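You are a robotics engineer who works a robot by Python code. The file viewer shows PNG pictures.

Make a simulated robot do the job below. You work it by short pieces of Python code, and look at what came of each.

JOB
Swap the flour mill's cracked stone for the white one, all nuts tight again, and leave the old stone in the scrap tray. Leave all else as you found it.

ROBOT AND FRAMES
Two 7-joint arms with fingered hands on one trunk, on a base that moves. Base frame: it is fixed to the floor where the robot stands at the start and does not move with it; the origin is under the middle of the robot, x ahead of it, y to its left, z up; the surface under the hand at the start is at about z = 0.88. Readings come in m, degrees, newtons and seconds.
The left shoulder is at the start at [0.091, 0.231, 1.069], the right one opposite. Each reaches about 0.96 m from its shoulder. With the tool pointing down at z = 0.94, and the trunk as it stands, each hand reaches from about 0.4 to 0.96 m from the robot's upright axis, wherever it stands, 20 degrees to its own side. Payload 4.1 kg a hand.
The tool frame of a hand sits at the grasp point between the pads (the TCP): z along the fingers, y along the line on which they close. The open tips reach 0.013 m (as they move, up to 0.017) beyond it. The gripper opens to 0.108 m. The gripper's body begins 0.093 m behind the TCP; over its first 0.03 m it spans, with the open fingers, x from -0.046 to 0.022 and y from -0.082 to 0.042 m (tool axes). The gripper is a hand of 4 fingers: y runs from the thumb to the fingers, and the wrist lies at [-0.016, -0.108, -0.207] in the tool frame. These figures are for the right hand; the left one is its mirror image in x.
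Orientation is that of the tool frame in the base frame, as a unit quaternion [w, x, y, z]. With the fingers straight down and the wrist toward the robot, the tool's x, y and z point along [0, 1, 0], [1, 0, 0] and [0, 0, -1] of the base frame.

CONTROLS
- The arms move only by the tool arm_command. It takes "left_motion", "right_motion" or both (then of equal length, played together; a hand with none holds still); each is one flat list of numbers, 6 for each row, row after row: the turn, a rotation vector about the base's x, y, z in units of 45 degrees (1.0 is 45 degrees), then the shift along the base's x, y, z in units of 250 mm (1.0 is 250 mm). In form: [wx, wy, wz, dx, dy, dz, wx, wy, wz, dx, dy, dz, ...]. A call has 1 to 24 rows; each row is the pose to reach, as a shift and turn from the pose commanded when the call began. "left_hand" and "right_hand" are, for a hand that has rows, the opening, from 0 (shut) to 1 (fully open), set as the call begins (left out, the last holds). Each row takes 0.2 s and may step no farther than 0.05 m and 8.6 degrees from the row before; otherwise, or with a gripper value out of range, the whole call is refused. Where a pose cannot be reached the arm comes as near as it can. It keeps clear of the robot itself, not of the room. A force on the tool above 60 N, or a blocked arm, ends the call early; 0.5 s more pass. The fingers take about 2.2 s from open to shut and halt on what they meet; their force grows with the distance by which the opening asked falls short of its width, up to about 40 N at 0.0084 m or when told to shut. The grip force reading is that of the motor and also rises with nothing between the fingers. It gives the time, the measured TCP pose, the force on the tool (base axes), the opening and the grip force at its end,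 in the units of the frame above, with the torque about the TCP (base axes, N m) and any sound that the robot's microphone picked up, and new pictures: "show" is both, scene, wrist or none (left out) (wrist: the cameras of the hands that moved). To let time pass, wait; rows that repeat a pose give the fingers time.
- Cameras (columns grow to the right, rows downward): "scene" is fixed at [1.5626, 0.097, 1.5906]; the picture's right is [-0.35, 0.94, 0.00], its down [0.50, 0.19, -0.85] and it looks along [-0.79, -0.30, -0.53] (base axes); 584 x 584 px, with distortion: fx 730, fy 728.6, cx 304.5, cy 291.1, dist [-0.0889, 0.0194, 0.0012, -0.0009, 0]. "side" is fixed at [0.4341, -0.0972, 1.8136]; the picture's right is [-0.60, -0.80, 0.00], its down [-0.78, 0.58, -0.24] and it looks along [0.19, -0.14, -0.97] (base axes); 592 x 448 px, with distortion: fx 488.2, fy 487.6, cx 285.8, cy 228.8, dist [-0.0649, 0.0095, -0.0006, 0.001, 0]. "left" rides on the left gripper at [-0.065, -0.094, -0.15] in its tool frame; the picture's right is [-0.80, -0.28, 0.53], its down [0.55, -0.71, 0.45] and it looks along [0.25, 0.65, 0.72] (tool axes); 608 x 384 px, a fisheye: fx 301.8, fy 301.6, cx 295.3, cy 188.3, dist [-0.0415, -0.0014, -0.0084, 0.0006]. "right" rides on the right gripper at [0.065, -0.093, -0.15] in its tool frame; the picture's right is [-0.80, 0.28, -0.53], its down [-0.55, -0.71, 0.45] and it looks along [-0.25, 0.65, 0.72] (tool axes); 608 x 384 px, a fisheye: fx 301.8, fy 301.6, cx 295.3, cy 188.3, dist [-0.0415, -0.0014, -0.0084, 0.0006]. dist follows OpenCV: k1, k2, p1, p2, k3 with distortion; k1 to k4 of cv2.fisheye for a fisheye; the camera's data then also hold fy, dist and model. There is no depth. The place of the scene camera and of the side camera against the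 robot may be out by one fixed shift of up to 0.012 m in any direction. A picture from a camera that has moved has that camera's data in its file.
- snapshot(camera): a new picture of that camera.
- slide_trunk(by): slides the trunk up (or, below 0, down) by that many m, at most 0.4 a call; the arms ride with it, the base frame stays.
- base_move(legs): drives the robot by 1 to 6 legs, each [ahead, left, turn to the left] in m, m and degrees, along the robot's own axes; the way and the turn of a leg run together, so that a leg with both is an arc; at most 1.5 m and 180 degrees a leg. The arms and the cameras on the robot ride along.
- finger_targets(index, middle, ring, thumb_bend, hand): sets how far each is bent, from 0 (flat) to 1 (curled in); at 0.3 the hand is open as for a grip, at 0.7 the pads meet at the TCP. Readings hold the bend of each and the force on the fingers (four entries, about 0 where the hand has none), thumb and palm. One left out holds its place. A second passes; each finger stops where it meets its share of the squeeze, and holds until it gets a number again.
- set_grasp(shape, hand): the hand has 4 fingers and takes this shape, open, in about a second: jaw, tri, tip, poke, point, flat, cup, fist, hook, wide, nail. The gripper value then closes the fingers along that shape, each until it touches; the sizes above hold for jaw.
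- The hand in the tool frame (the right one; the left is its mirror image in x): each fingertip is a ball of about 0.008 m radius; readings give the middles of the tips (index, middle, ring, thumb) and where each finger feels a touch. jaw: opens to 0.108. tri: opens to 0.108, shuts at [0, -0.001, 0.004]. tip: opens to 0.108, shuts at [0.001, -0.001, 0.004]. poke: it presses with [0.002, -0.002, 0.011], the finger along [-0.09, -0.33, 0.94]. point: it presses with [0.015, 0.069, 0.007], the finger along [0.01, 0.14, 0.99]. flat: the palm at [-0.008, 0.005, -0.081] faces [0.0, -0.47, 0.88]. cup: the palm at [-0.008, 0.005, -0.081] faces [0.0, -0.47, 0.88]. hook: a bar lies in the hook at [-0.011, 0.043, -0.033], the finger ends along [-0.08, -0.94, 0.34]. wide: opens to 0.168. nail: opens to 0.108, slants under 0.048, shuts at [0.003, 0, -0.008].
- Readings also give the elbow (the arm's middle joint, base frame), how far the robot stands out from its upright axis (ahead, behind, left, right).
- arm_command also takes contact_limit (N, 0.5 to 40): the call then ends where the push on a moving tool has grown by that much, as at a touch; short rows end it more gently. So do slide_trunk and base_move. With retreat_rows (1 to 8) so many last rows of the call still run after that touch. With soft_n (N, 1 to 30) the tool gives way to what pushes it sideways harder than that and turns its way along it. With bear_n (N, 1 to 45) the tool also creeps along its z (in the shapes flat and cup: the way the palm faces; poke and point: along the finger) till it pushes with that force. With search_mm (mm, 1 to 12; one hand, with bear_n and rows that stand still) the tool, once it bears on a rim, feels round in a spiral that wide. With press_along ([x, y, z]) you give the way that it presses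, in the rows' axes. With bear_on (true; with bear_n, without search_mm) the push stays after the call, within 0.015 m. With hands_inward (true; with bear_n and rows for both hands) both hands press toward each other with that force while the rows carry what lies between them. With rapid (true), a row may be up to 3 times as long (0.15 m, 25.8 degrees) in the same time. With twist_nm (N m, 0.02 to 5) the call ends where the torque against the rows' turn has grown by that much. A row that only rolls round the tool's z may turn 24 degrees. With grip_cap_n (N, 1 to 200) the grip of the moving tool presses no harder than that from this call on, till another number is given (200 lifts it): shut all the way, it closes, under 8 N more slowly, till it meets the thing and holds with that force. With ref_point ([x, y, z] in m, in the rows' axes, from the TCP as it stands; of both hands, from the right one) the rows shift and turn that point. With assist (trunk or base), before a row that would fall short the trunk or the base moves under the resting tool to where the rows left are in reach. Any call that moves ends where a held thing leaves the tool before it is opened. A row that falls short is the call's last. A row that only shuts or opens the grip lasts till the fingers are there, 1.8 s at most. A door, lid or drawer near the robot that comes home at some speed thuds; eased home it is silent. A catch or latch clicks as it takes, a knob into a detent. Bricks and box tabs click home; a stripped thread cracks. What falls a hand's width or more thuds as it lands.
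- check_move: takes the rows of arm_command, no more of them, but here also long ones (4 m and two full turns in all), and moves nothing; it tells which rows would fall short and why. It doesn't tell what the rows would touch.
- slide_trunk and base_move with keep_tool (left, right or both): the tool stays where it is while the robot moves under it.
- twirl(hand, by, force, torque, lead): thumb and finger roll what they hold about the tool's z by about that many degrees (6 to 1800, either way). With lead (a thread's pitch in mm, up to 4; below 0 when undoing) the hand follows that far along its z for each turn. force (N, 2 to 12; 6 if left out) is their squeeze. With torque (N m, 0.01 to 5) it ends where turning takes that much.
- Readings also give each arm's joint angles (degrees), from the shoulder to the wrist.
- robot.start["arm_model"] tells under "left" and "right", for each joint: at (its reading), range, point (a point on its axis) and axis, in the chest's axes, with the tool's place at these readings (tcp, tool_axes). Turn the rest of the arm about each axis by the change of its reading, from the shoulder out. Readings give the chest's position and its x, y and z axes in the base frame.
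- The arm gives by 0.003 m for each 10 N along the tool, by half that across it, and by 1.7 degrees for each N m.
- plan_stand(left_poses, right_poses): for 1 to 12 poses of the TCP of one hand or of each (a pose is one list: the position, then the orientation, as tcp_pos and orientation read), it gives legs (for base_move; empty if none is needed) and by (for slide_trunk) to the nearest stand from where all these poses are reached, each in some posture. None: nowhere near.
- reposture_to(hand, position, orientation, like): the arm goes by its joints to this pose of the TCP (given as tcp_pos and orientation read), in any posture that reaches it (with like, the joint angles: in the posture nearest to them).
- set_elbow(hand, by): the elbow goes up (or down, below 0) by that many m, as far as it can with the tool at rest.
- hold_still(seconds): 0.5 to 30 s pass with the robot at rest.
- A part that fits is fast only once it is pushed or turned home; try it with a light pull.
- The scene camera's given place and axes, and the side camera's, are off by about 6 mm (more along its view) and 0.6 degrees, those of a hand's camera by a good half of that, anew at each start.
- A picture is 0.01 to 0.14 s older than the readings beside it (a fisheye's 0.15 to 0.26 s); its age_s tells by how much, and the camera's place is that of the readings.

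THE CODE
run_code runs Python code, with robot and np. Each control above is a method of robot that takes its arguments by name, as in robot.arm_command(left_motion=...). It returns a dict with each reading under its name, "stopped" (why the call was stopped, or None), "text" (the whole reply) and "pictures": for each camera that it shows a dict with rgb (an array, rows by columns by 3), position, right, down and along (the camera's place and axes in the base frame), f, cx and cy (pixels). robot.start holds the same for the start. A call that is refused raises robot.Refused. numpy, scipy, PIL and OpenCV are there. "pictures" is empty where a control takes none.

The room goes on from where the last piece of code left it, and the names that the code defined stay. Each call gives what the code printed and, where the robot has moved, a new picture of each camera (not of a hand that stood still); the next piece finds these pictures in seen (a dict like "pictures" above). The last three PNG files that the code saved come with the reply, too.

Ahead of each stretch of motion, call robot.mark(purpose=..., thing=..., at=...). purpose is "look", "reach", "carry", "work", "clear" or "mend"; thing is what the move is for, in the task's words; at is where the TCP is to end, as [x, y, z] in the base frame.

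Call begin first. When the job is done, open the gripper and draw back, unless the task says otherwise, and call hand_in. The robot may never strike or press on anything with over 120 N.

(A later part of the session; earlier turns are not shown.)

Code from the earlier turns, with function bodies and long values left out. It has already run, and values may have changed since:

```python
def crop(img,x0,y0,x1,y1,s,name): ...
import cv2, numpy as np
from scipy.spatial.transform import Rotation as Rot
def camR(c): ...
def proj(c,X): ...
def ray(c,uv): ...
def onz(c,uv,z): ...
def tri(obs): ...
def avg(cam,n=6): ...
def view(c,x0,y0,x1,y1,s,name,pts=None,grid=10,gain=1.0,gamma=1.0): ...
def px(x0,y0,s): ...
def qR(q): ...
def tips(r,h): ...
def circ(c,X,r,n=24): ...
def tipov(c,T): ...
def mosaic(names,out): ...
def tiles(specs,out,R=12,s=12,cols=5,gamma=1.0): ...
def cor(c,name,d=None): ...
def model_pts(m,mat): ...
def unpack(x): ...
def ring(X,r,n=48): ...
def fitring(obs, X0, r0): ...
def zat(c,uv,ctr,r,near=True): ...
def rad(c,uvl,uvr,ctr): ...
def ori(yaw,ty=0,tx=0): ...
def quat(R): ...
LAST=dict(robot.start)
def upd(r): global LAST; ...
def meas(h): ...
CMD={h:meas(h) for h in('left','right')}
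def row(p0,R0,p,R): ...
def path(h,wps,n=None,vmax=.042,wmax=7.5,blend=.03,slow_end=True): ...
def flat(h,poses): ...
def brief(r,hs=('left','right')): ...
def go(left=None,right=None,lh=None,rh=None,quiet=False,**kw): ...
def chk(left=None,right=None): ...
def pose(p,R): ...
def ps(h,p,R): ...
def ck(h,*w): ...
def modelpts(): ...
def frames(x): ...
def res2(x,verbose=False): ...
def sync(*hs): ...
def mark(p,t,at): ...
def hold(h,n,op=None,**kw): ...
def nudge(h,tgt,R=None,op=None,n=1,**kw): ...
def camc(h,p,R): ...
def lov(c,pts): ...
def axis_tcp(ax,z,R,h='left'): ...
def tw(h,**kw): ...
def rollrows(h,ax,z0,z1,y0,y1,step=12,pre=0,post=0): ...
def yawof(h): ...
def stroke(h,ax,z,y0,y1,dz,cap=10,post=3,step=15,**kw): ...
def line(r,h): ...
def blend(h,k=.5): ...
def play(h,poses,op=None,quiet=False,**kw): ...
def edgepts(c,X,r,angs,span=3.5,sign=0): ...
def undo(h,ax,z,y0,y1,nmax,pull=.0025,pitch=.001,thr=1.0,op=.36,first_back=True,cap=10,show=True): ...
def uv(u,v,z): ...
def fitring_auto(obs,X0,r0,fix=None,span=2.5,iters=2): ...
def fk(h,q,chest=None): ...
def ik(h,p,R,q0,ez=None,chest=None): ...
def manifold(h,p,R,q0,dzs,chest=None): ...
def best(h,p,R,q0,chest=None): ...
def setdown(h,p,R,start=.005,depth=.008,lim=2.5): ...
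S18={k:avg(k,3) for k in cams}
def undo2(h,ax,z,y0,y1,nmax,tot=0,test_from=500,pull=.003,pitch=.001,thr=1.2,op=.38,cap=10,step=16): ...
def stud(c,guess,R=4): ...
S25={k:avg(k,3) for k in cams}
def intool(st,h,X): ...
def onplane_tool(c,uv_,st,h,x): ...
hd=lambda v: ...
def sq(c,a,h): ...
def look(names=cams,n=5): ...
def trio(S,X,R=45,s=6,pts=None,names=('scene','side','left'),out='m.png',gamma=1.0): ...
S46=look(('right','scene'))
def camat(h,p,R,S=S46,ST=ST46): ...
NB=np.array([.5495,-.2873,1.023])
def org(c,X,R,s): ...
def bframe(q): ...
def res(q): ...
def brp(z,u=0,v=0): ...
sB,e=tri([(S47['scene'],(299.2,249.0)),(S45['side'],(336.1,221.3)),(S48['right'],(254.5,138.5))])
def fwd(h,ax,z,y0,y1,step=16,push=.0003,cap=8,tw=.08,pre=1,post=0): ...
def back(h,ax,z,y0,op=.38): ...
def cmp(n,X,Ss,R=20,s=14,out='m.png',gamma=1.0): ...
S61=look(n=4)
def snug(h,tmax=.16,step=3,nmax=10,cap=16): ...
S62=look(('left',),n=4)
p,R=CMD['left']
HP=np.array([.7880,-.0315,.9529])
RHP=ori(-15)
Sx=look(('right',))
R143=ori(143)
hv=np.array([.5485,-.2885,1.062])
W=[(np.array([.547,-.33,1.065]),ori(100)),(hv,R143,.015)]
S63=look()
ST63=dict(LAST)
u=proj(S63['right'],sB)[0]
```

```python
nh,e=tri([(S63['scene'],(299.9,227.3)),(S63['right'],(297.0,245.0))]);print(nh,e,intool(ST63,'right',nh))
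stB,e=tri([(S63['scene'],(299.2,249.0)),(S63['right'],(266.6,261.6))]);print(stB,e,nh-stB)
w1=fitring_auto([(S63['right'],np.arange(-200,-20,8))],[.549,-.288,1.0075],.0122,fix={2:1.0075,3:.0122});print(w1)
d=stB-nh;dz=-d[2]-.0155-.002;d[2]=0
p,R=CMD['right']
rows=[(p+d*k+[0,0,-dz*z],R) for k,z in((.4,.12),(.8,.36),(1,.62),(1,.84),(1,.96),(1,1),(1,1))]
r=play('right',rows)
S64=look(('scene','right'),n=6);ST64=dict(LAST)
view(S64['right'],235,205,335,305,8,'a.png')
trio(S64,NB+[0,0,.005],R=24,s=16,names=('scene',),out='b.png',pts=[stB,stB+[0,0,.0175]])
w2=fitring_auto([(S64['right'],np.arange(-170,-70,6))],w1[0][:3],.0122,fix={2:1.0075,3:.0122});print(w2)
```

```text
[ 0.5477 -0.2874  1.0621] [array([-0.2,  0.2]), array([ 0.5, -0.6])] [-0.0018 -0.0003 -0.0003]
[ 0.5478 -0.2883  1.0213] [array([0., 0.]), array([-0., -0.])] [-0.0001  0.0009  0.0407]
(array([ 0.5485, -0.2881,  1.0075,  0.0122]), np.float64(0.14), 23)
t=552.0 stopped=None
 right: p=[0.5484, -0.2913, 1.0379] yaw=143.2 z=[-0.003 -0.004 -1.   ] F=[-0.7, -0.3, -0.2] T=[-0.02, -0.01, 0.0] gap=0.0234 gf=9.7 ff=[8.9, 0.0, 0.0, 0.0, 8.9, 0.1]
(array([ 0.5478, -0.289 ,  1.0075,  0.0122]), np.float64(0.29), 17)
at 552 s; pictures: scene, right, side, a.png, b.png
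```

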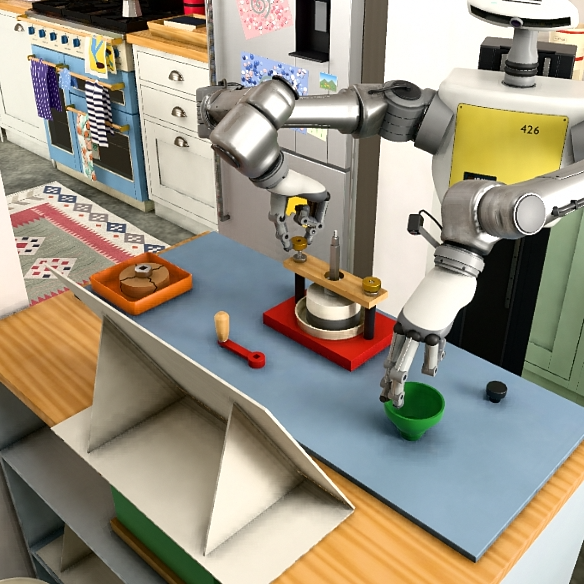

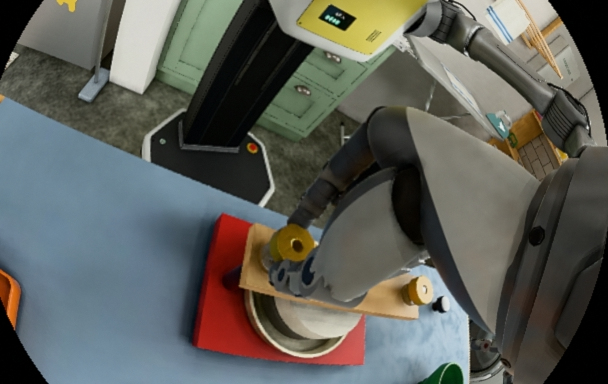

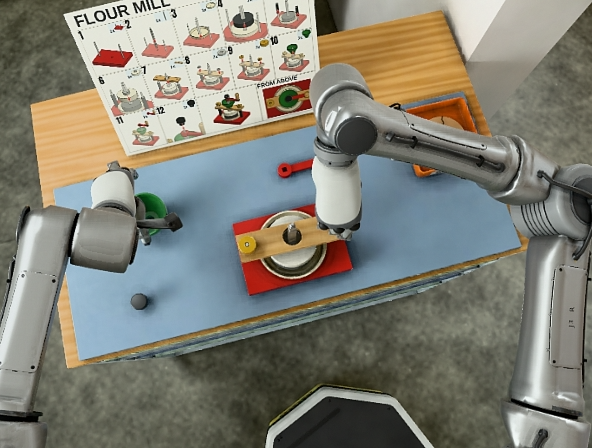

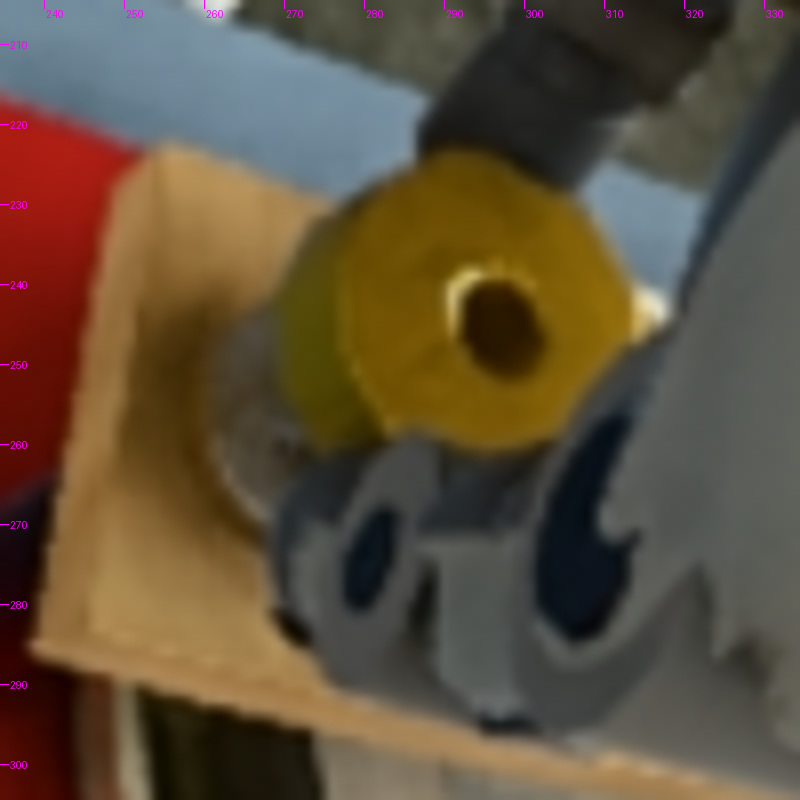

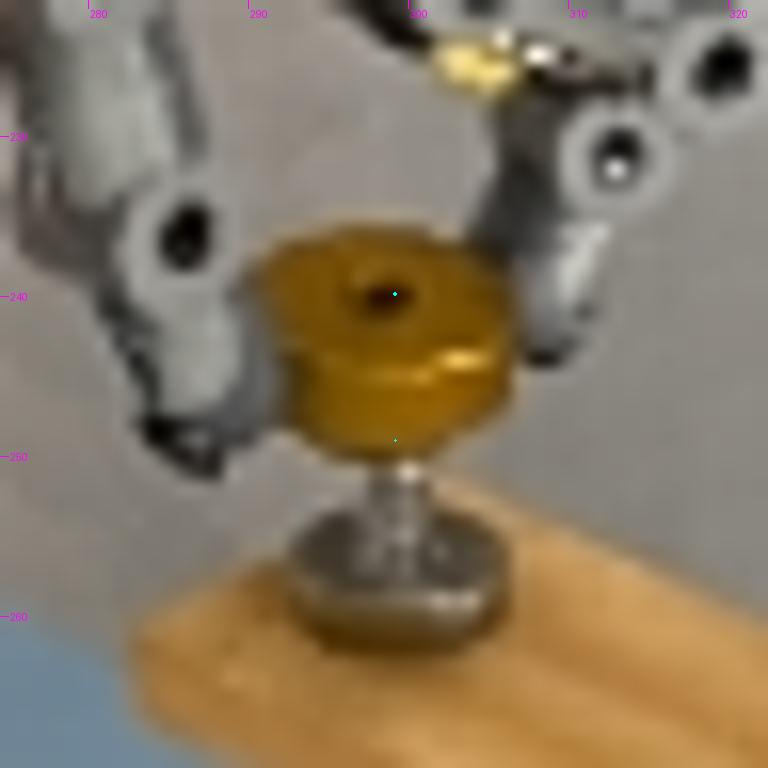

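```python
nh2,e=tri([(S64['scene'],(298.5,240.0)),(S64['right'],(297.0,245.0))]);print(nh2,e)
c1=onz(S63['right'],(240.6,233.3),1.0024);c2=onz(S64['right'],(255.0,222.0),1.0024);print(c1,c2,c2-c1)
c=dict(S64['right']);c['position']=c['position']-((c2-c1)+np.r_[w2[0][:2]-w1[0][:2],0])/2
nh3,e=tri([(S64['scene'],(298.5,240.0)),(c,(297.0,245.0))]);print(nh3,e,nh3-stB)
view(S63['right'],228,215,278,295,10,'/tmp/a.jpg');view(S64['right'],228,215,278,295,10,'/tmp/b.jpg');mosaic(['/tmp/a.jpg','/tmp/b.jpg'],'m.png')
```

```text
[ 0.5478 -0.2898  1.0379] [array([-0.2,  0.2]), array([ 0.4, -0.4])]
[ 0.5187 -0.2946  1.0024] [ 0.5184 -0.2954  1.0024] [-0.0003 -0.0008  0.    ]
[ 0.5485 -0.2894  1.0384] [array([-0.1,  0.1]), array([ 0.3, -0.3])] [ 0.0007 -0.0012  0.0171]
at 552 s; pictures: m.png
```

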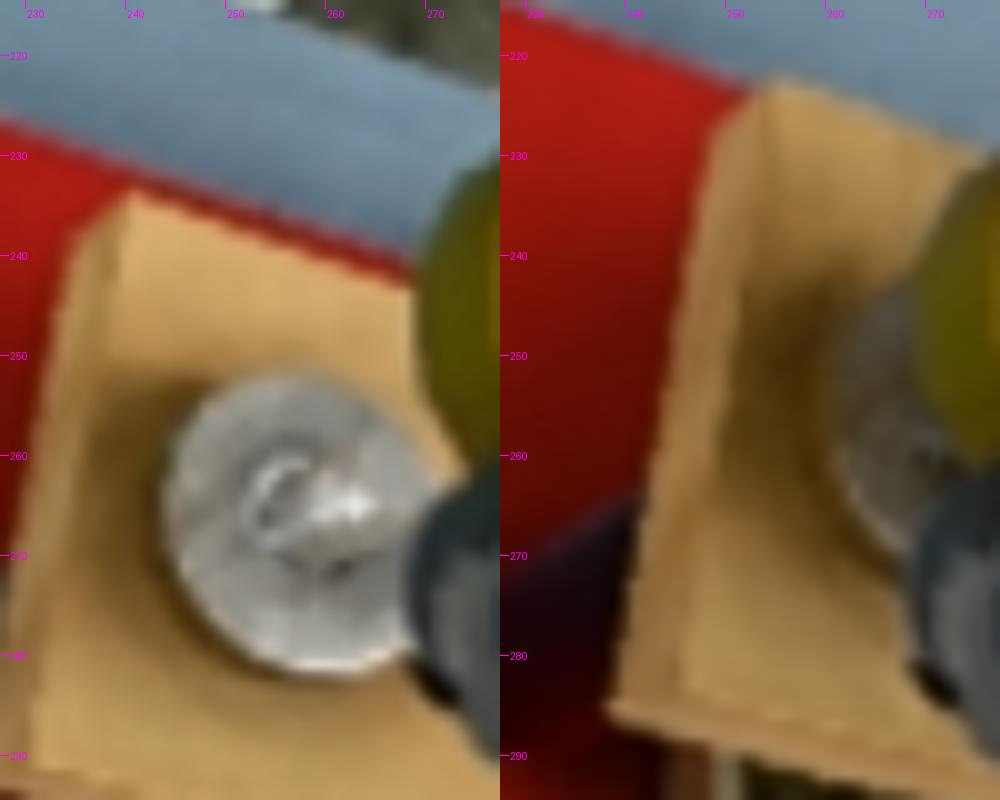

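```python
p,R=CMD['right'];p2=p+[-.0006,.0012,0]
rows=[(p2,R)]*2+[(p2+[0,0,-z],R) for z in np.arange(.0015,.0181,.0015)]
r=play('right',rows,contact_limit=2.5)
S65=look(('scene','right'),n=4);ST65=dict(LAST)
view(S65['right'],235,205,335,305,8,'a.png')
cmp('scene',NB,[S18,S25,S65])
```

```text
t=554.9 stopped=stopped in row 12 (right hand): the force on the tool changed by as much as was asked; the commanded pose now lies on the row's line, as far along as the tool got
 right: p=[0.5468, -0.2893, 1.0257] yaw=143.2 z=[-0.005 -0.003 -1.   ] F=[0.9, -1.2, -1.8] T=[-0.02, 0.0, -0.02] gap=0.023 gf=10.2 ff=[8.3, 0.1, 0.0, 0.0, 9.7, 0.1]
at 555 s; pictures: scene, right, side, a.png, m.png
```

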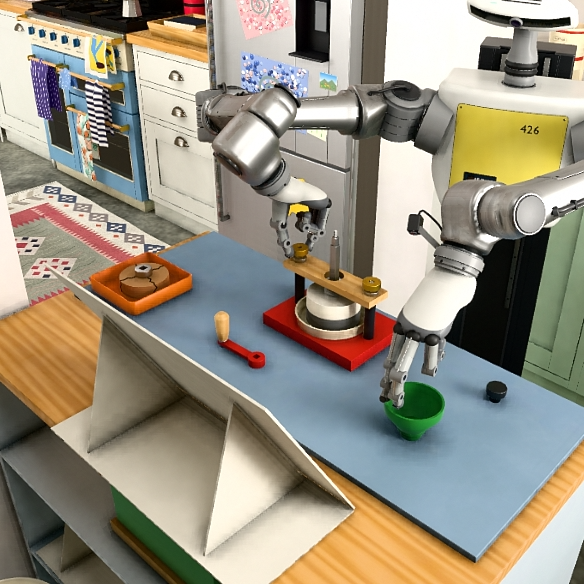

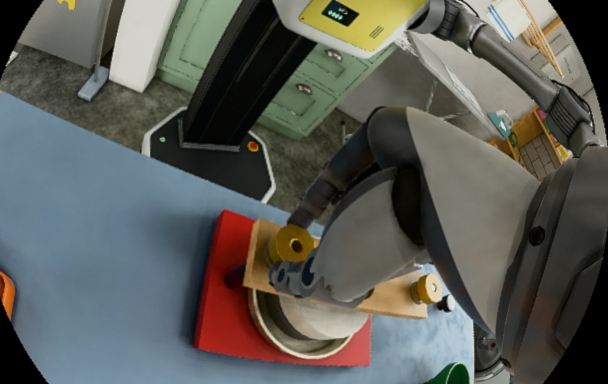

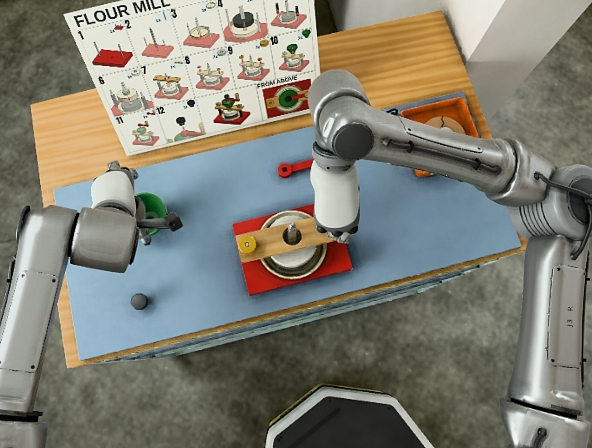

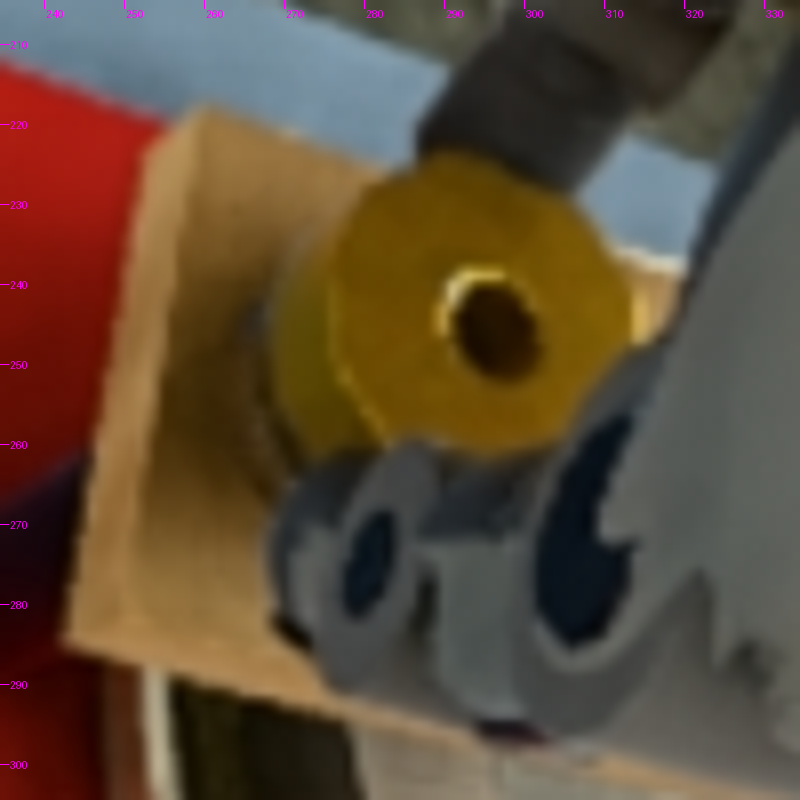

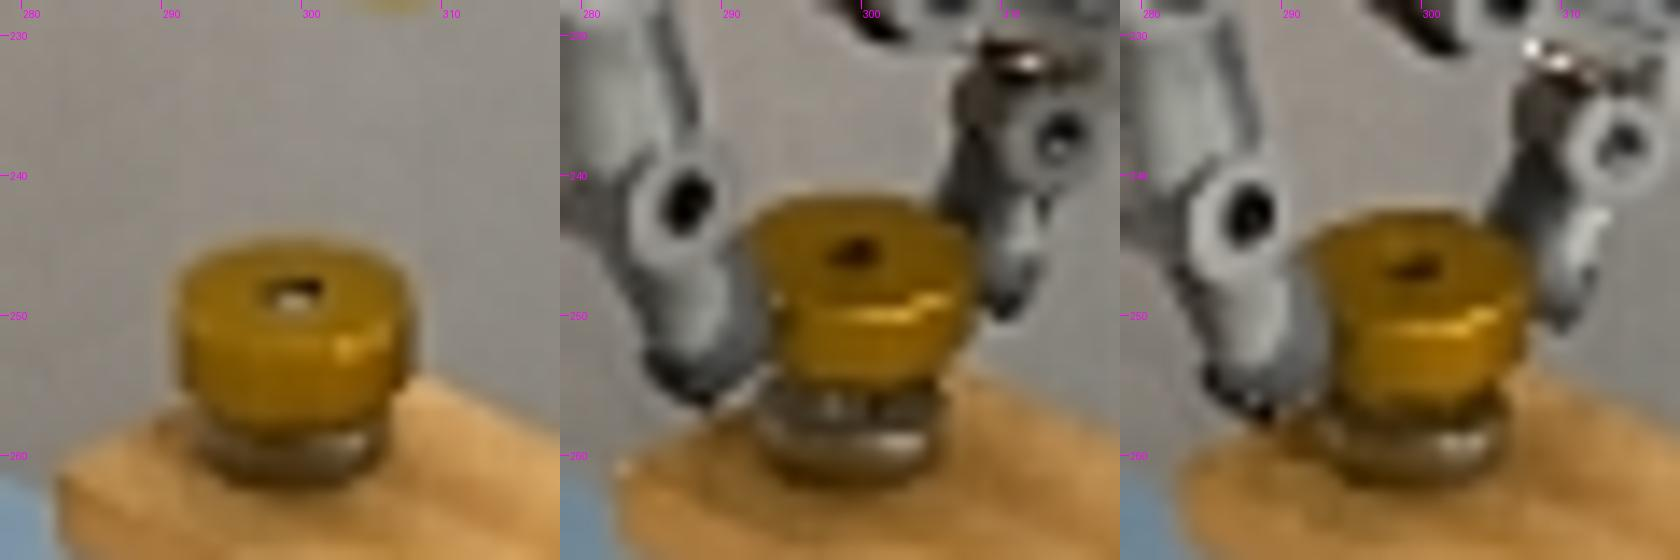

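```python
p,R=CMD['right'];axB=(p+R.apply([-.0012,-.0004,0]))[:2];print(axB,p)
axB=(axB+np.array([.5492,-.2878]))/2
mark('work','thumb nut B',np.r_[axB,1.021])
z=p[2]-.0035
r=fwd('right',axB,z,143,0,step=13,push=.0009,cap=10,pre=0);tot=143;z=1.0203
for i in range(3):
    if r['stopped']:break
    back('right',axB,z,143);r=fwd('right',axB,z,143,0,step=17);tot+=143-yawof('right');z-=.0004
S66=look(('scene','right'),n=4);ST66=dict(LAST);print(LAST['right_joint angles'])
view(S66['right'],235,205,335,305,8,'a.png')
cmp('scene',NB,[S18,S65,S66])
```

```text
[ 0.5478 -0.2886] [ 0.5468 -0.2893  1.0257]
557.8 None [0.5506, -0.2854, 1.0248] 0.2 gap 0.023 ff 10.9 mean None T [0.0, -0.02, 0.03] []
      F [2.4, 2.0, 0.6] tips [-0.0003, 0.0189, 0.004] [-0.0004, -0.02, 0.0033]
563.9 None [0.55, -0.2867, 1.0245] 0.3 gap 0.0232 ff 8.4 mean None T [0.0, -0.02, 0.03] []
      F [2.7, 0.8, 0.0] tips [0.0005, 0.0186, 0.0041] [-0.0018, -0.0204, 0.003]
571.2 None [0.5489, -0.2858, 1.0216] 0.5 gap 0.0212 ff 10.0 mean None T [-0.01, -0.04, 0.02] []
      F [4.7, 0.9, -0.3] tips [-0.0003, 0.019, 0.0054] [-0.0007, -0.0204, 0.0032]
578.6 None [0.5483, -0.2856, 1.0212] -0.1 gap 0.0232 ff 7.6 mean None T [0.01, -0.03, 0.01] []
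      F [0.6, 1.4, -0.8] tips [-0.0003, 0.0189, 0.0045] [-0.0002, -0.0202, 0.0036]
[75.1, 89.1, -65.2, 140.8, 65.3, -72.6, 76.4]
at 579 s; pictures: scene, right, side, a.png, m.png
```

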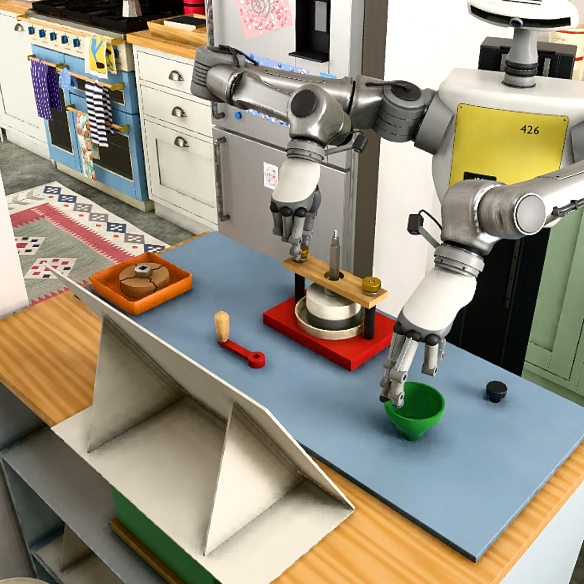

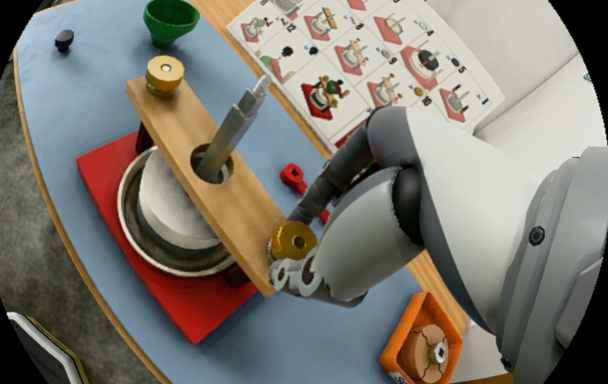

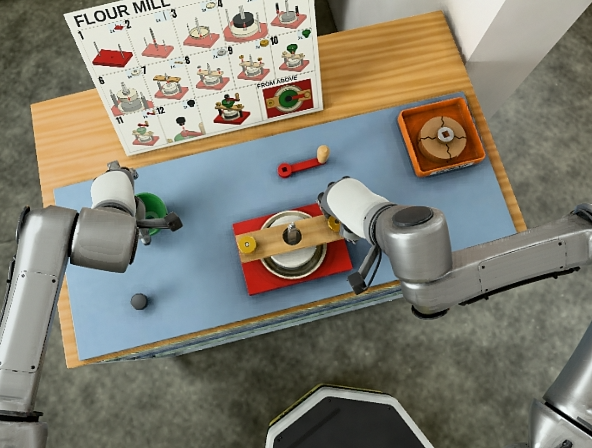

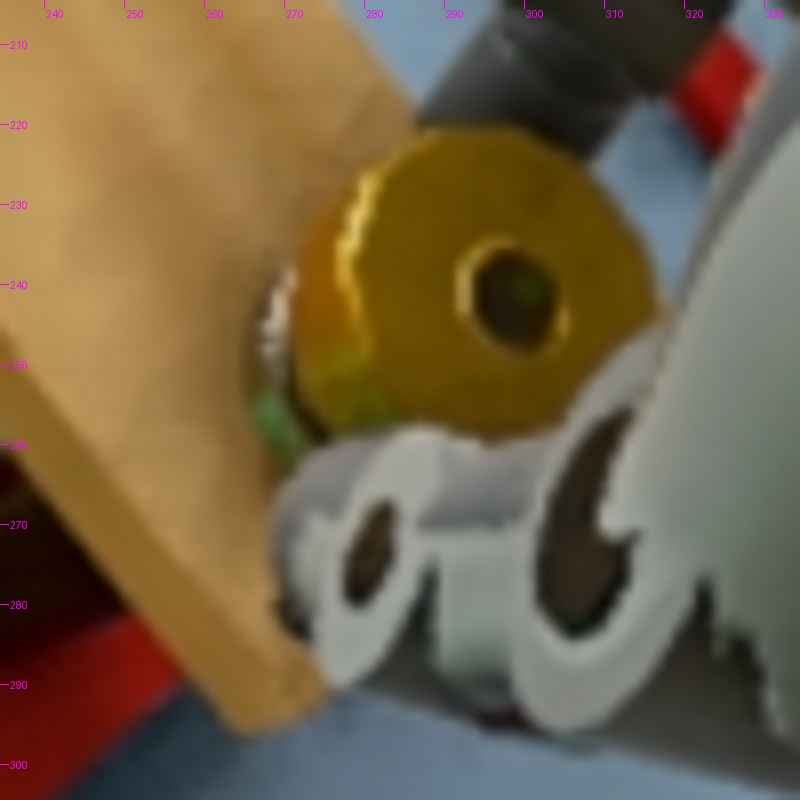

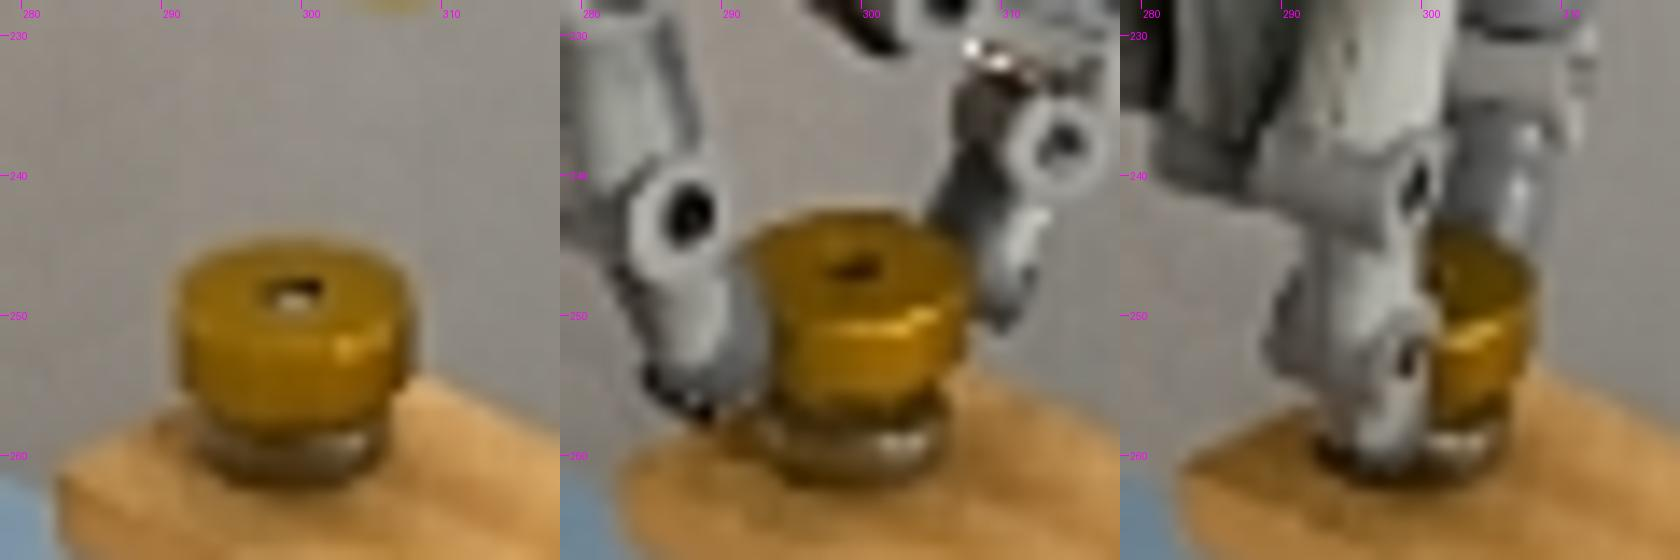

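```python
axB=axB+[.0005,.0002]
for i in range(8):
    r=back('right',axB,z,143)
    if r['stopped'] or 'out of reach' in r['text']:break
    r=fwd('right',axB,z,143,0,step=17 if tot<1050 else 11,tw=.07);tot+=143-yawof('right');z=max(z-.0004,1.0172)
    print('      ',round(tot),LAST['right_joint angles'])
    if r['stopped'] or r['right_torque'][2]>=.08 or 'out of reach' in r['text']:break
S67=look(('scene','right'),n=4);ST67=dict(LAST)
view(S67['right'],235,205,335,305,8,'a.png')
cmp('scene',NB,[S18,S66,S67])
```

```text
586.0 None [0.5499, -0.2857, 1.021] -0.0 gap 0.0227 ff 8.1 mean None T [0.02, -0.03, 0.08] []
      F [1.3, -1.0, -0.1] tips [0.0004, 0.0194, 0.0054] [-0.0009, -0.0199, 0.0033]
       714 [75.3, 89.2, -65.8, 140.9, 64.9, -72.2, 76.4]
at 586 s; pictures: scene, side, a.png, m.png
```

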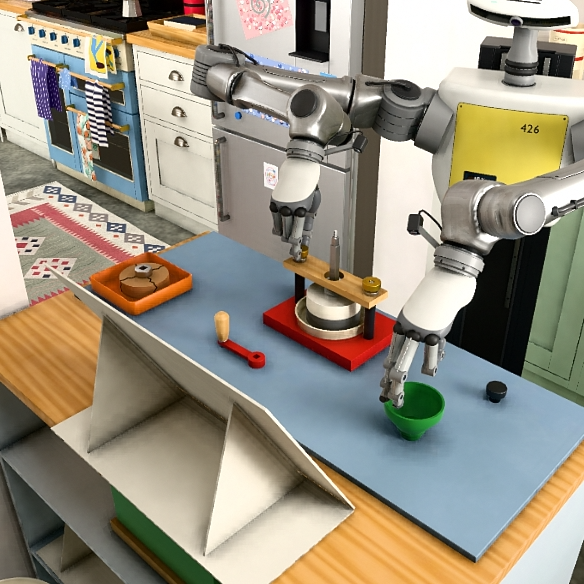

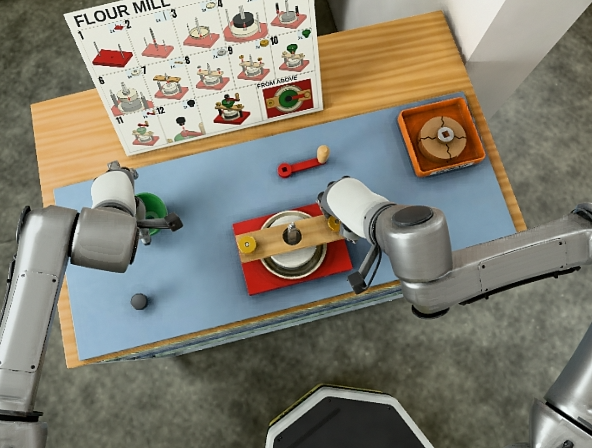

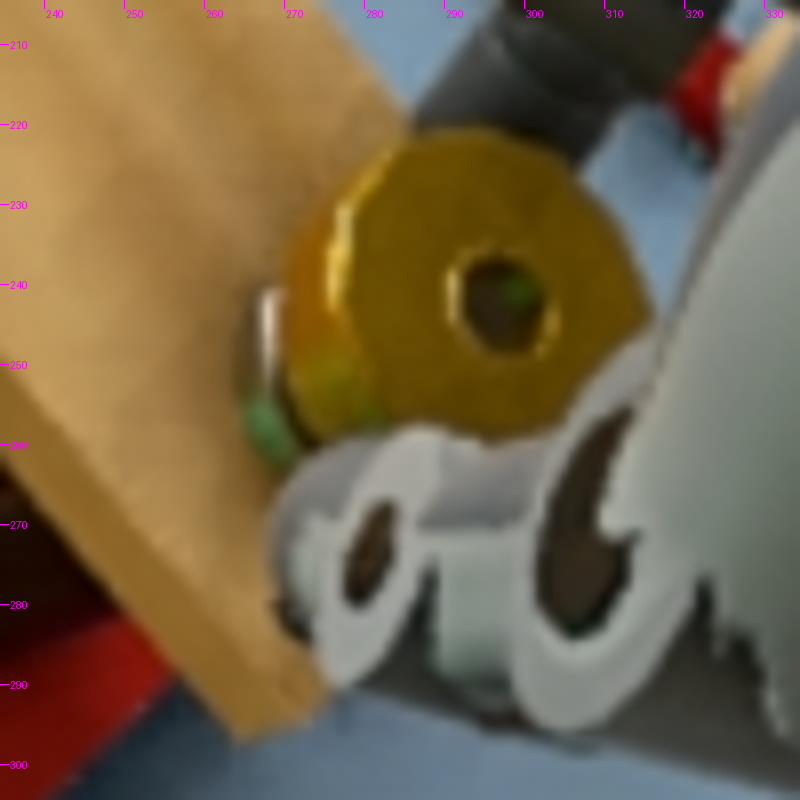

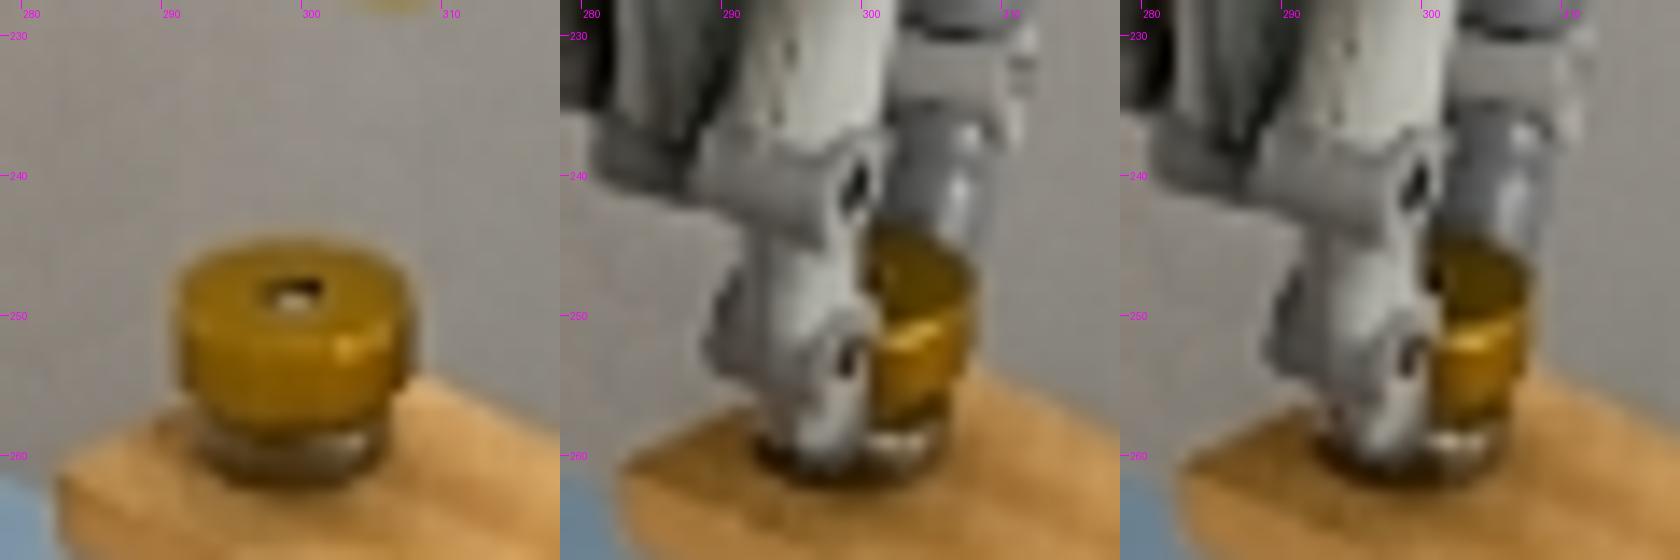

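```python
for i in range(7):
    r=back('right',axB,z,143)
    if r['stopped'] or 'out of reach' in r['text']:break
    r=fwd('right',axB,z,143,0,step=15 if tot<1050 else 11,tw=.07);tot+=143-yawof('right');z=max(z-.0004,1.0172)
    print('      ',round(tot),LAST['right_joint angles'])
    if r['stopped'] or r['right_torque'][2]>=.09 or 'out of reach' in r['text']:break
S67=look(('scene','right'),n=4);ST67=dict(LAST)
view(S67['right'],235,205,335,305,8,'a.png')
cmp('scene',NB,[S18,S66,S67])
```

```text
593.7 None [0.5489, -0.2865, 1.0215] 0.3 gap 0.0232 ff 8.6 mean None T [0.0, 0.04, -0.01] []
      F [1.4, 0.2, -0.9] tips [0.0003, 0.0185, 0.0039] [-0.001, -0.0214, 0.003]
       857 [77.5, 89.8, -68.5, 140.6, 65.2, -70.6, 76.3]
601.0 None [0.5499, -0.2852, 1.0216] -0.1 gap 0.0221 ff 8.1 mean None T [0.01, -0.02, 0.02] []
      F [1.5, -0.1, 0.1] tips [-0.0003, 0.0179, 0.0038] [-0.0014, -0.0209, 0.0031]
       1000 [77.6, 89.7, -68.7, 140.8, 64.9, -70.8, 76.9]
607.3 None [0.5493, -0.2854, 1.0193] -0.2 gap 0.0239 ff 10.2 mean None T [0.04, 0.0, 0.02] []
      F [3.3, 5.5, 0.2] tips [0.0014, 0.0193, 0.0052] [-0.0002, -0.0214, 0.0033]
       1143 [79.3, 90.1, -70.9, 140.9, 64.9, -70.1, 77.3]
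616.3 stopped in row 14 (right hand): the torque grew by the amount asked; the commanded pose is now the measured one [0.5474, -0.2825, 1.0203] 15.6 gap 0.0256 ff 8.5 mean None T [0.02, 0.02, 0.08] []
      F [-1.7, 4.5, 0.1] tips [0.0014, 0.0191, 0.0038] [-0.0014, -0.0194, 0.0038]
       1271 [78.0, 92.9, -70.3, 139.1, 70.3, -58.6, 58.6]
at 616 s; pictures: scene, right, side, a.png, m.png
```

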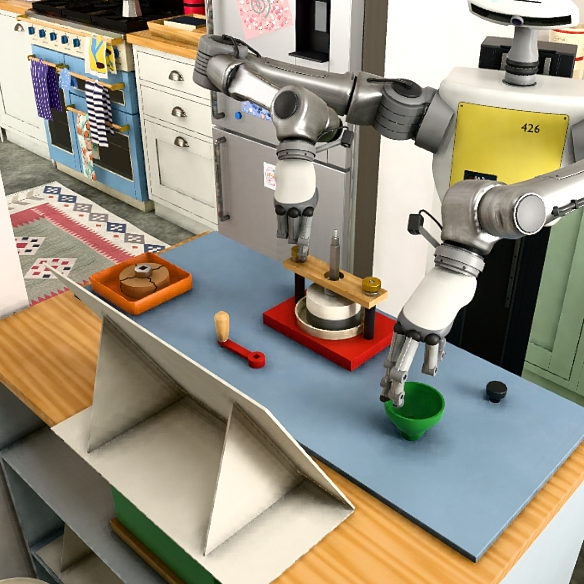

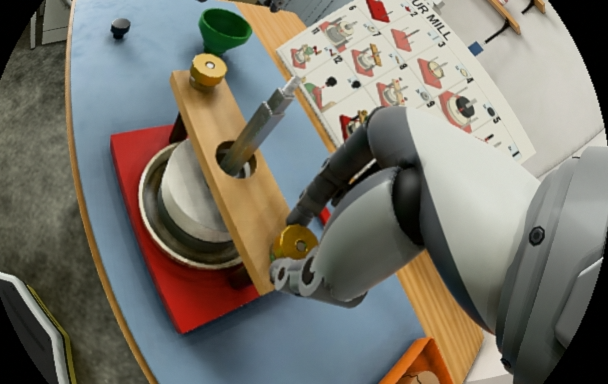

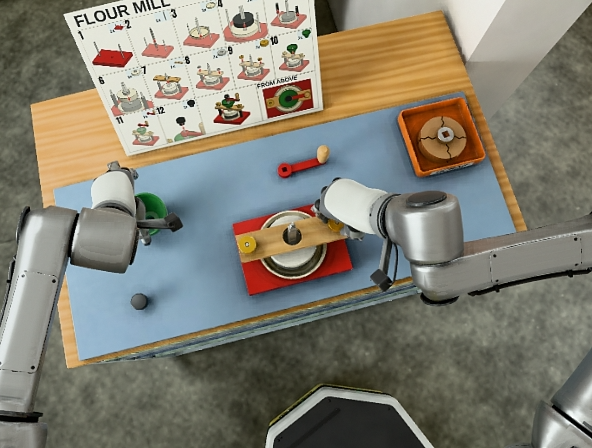

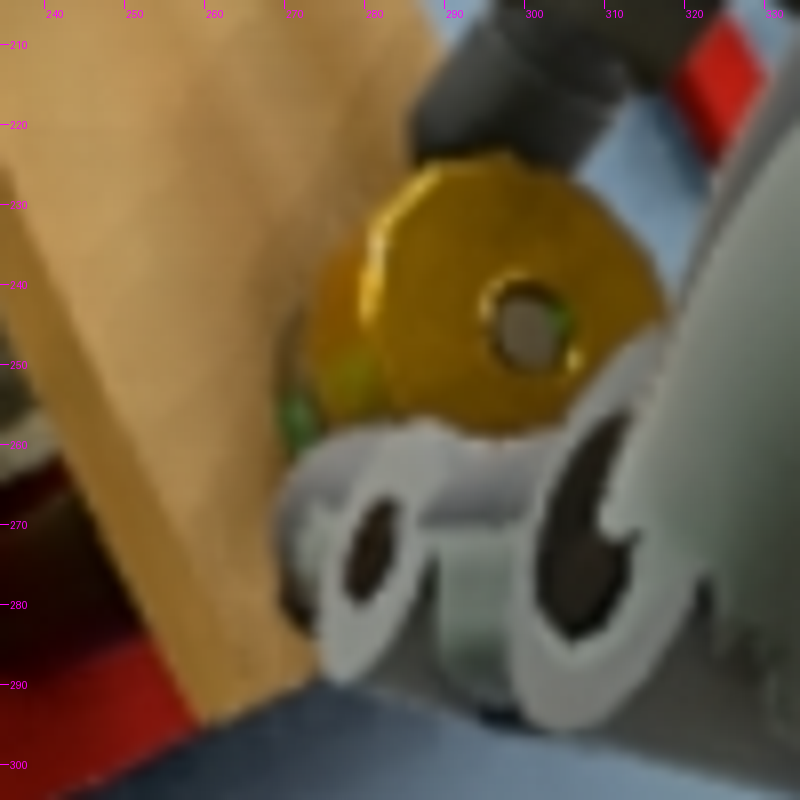

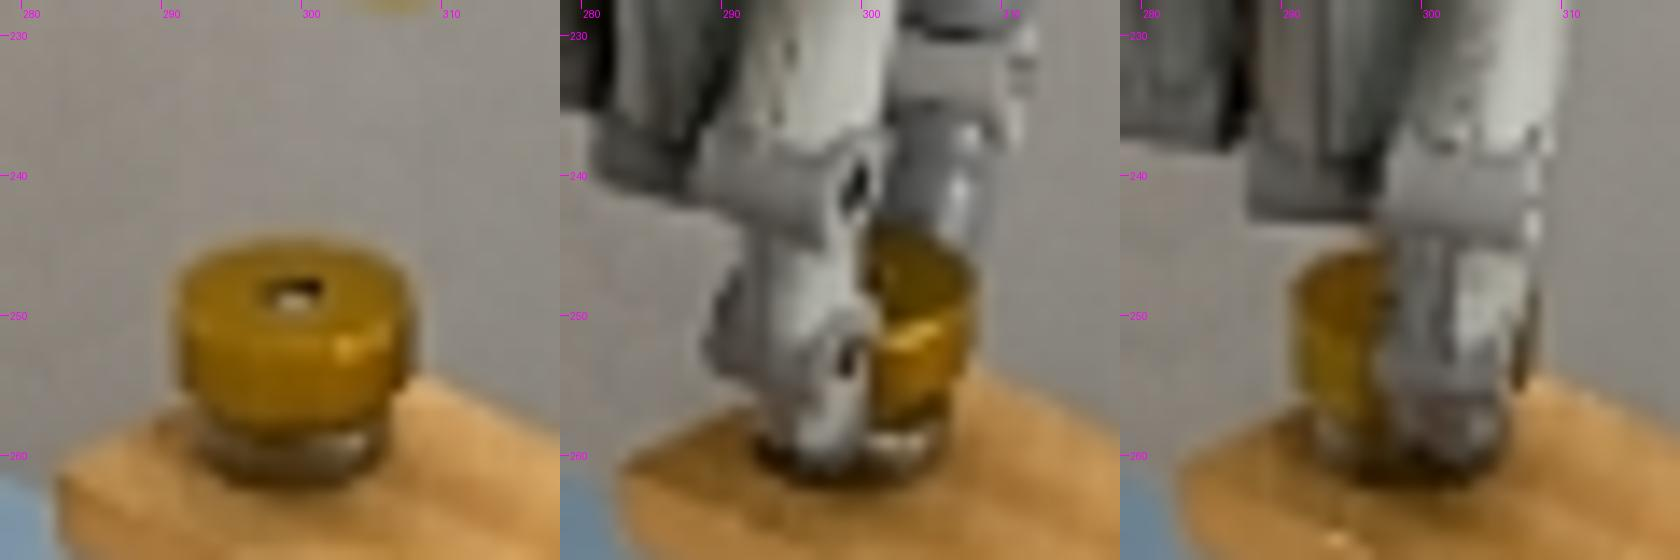

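```python
p,R=CMD['right'];axB2=np.array([.5492,-.2879])
tg=axis_tcp(axB2,1.0172,ori(55),'right')
r=play('right',[(p,R),(p+(tg-p)*.5,ori(28)),(tg,ori(45)),(tg,ori(55))],op=.38,quiet=True);line(r,'right')
S68=look(('right',),n=3);view(S68['right'],235,205,335,305,8,'a.png');print(tg,CMD['right'][0])
```

```text
Traceback (most recent call last):
  File "code130", line 3, in <module>
    r=play('right',[(p,R),(p+(tg-p)*.5,ori(28)),(tg,ori(45)),(tg,ori(55))],op=.38,quiet=True);line(r,'right')
  File "code31", line 6, in play
    r=upd(robot.arm_command(**a,**kw))
          ~~~~~~~~~~~~~~~~~^^^^^^^^^^
Refused: row 2 steps farther than a row can; nothing moved
at 616 s; pictures: scene, side
```

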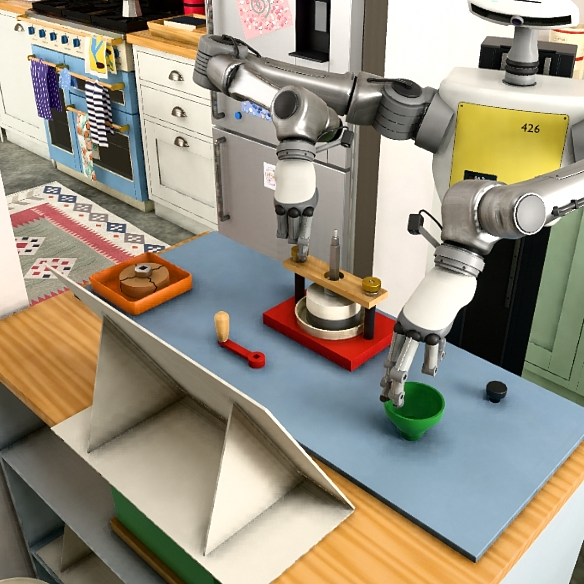

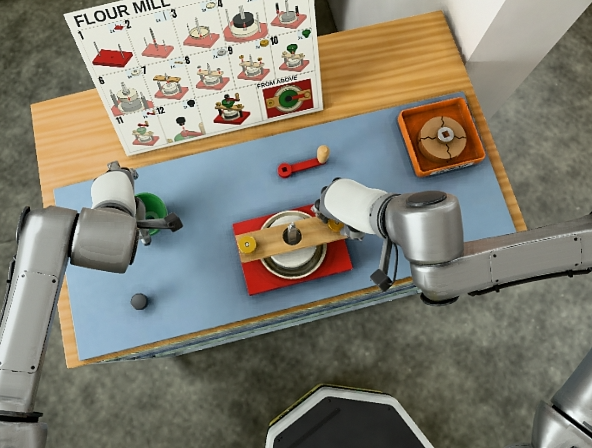

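```python
r=play('right',[(p,R),(p+(tg-p)*.5,ori(22)),(tg,ori(30)),(tg,ori(44)),(tg,ori(56)),(tg,ori(60))],op=.38,quiet=True);line(r,'right')
S68=look(('right',),n=3);view(S68['right'],235,205,335,305,8,'a.png');print(tg,CMD['right'][0])
```

```text
620.2 None [0.5491, -0.2906, 1.0213] 60.1 gap 0.0416 ff 0.0 mean None T [-0.04, -0.01, 0.0] []
[ 0.5482 -0.2872  1.0207] [ 0.5482 -0.2872  1.0207]
at 620 s; pictures: scene, right, side, a.png
```

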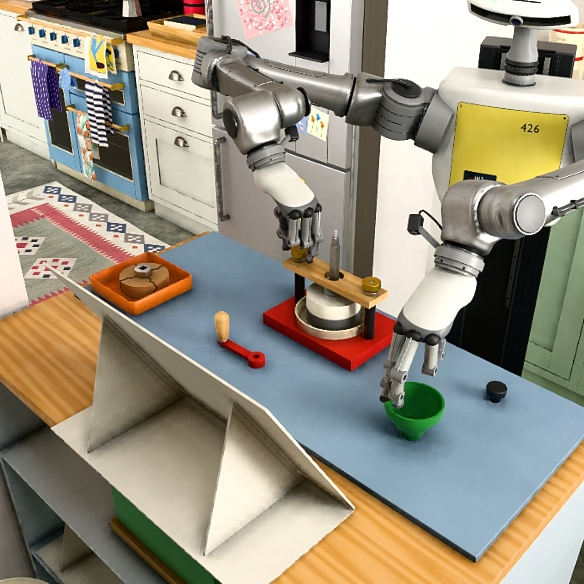

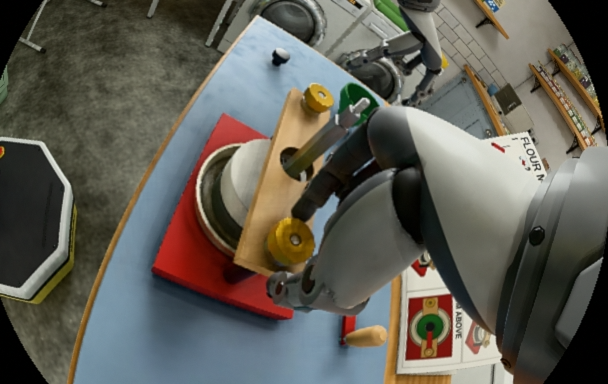

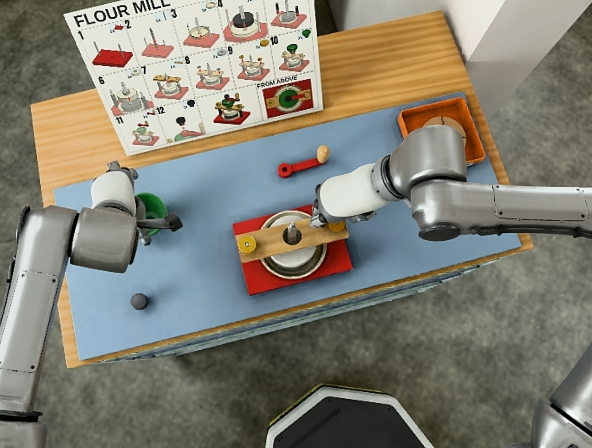

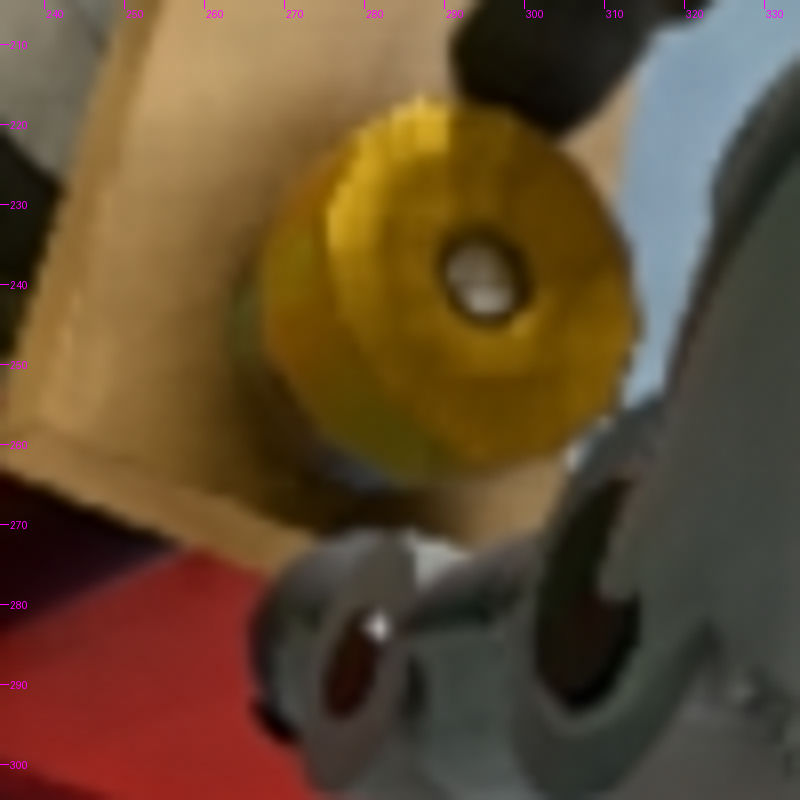

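```python
p,R=CMD['right']
r=play('right',[(p+[-.0007,.0028,-.0003],R)]*3,op=0.0,grip_cap_n=16,quiet=True);line(r,'right');print(r['right_contact_force'])
S68=look(('right',),n=3)
snug('right',tmax=.16,step=4,nmax=12)
S69=look(('right','scene'),n=4);print(LAST['right_contact_force'])
view(S68['right'],250,205,335,290,8,'/tmp/a.jpg');view(S69['right'],250,205,335,290,8,'/tmp/b.jpg');mosaic(['/tmp/a.jpg','/tmp/b.jpg'],'m.png')
```

```text
621.2 None [0.5481, -0.2867, 1.0204] 60.0 gap 0.0241 ff 0.5 mean [-0.2, 0.42, 0.08] T [-0.01, 0.0, 0.01] []
[-0.1, -0.6, 0.0]
622.1 None [0.5488, -0.2861, 1.0218] 55.8 gap 0.0231 ff 13.7 mean None T [-0.01, 0.02, -0.01] []
622.9 None [0.5487, -0.2861, 1.0216] 52.3 gap 0.0234 ff 15.6 mean None T [-0.02, -0.01, 0.13] []
623.6 None [0.5488, -0.286, 1.0215] 48.4 gap 0.0234 ff 15.5 mean None T [0.04, -0.01, 0.18] []
[0.3, 1.6, 1.6]
at 624 s; pictures: scene, right, side, m.png
```

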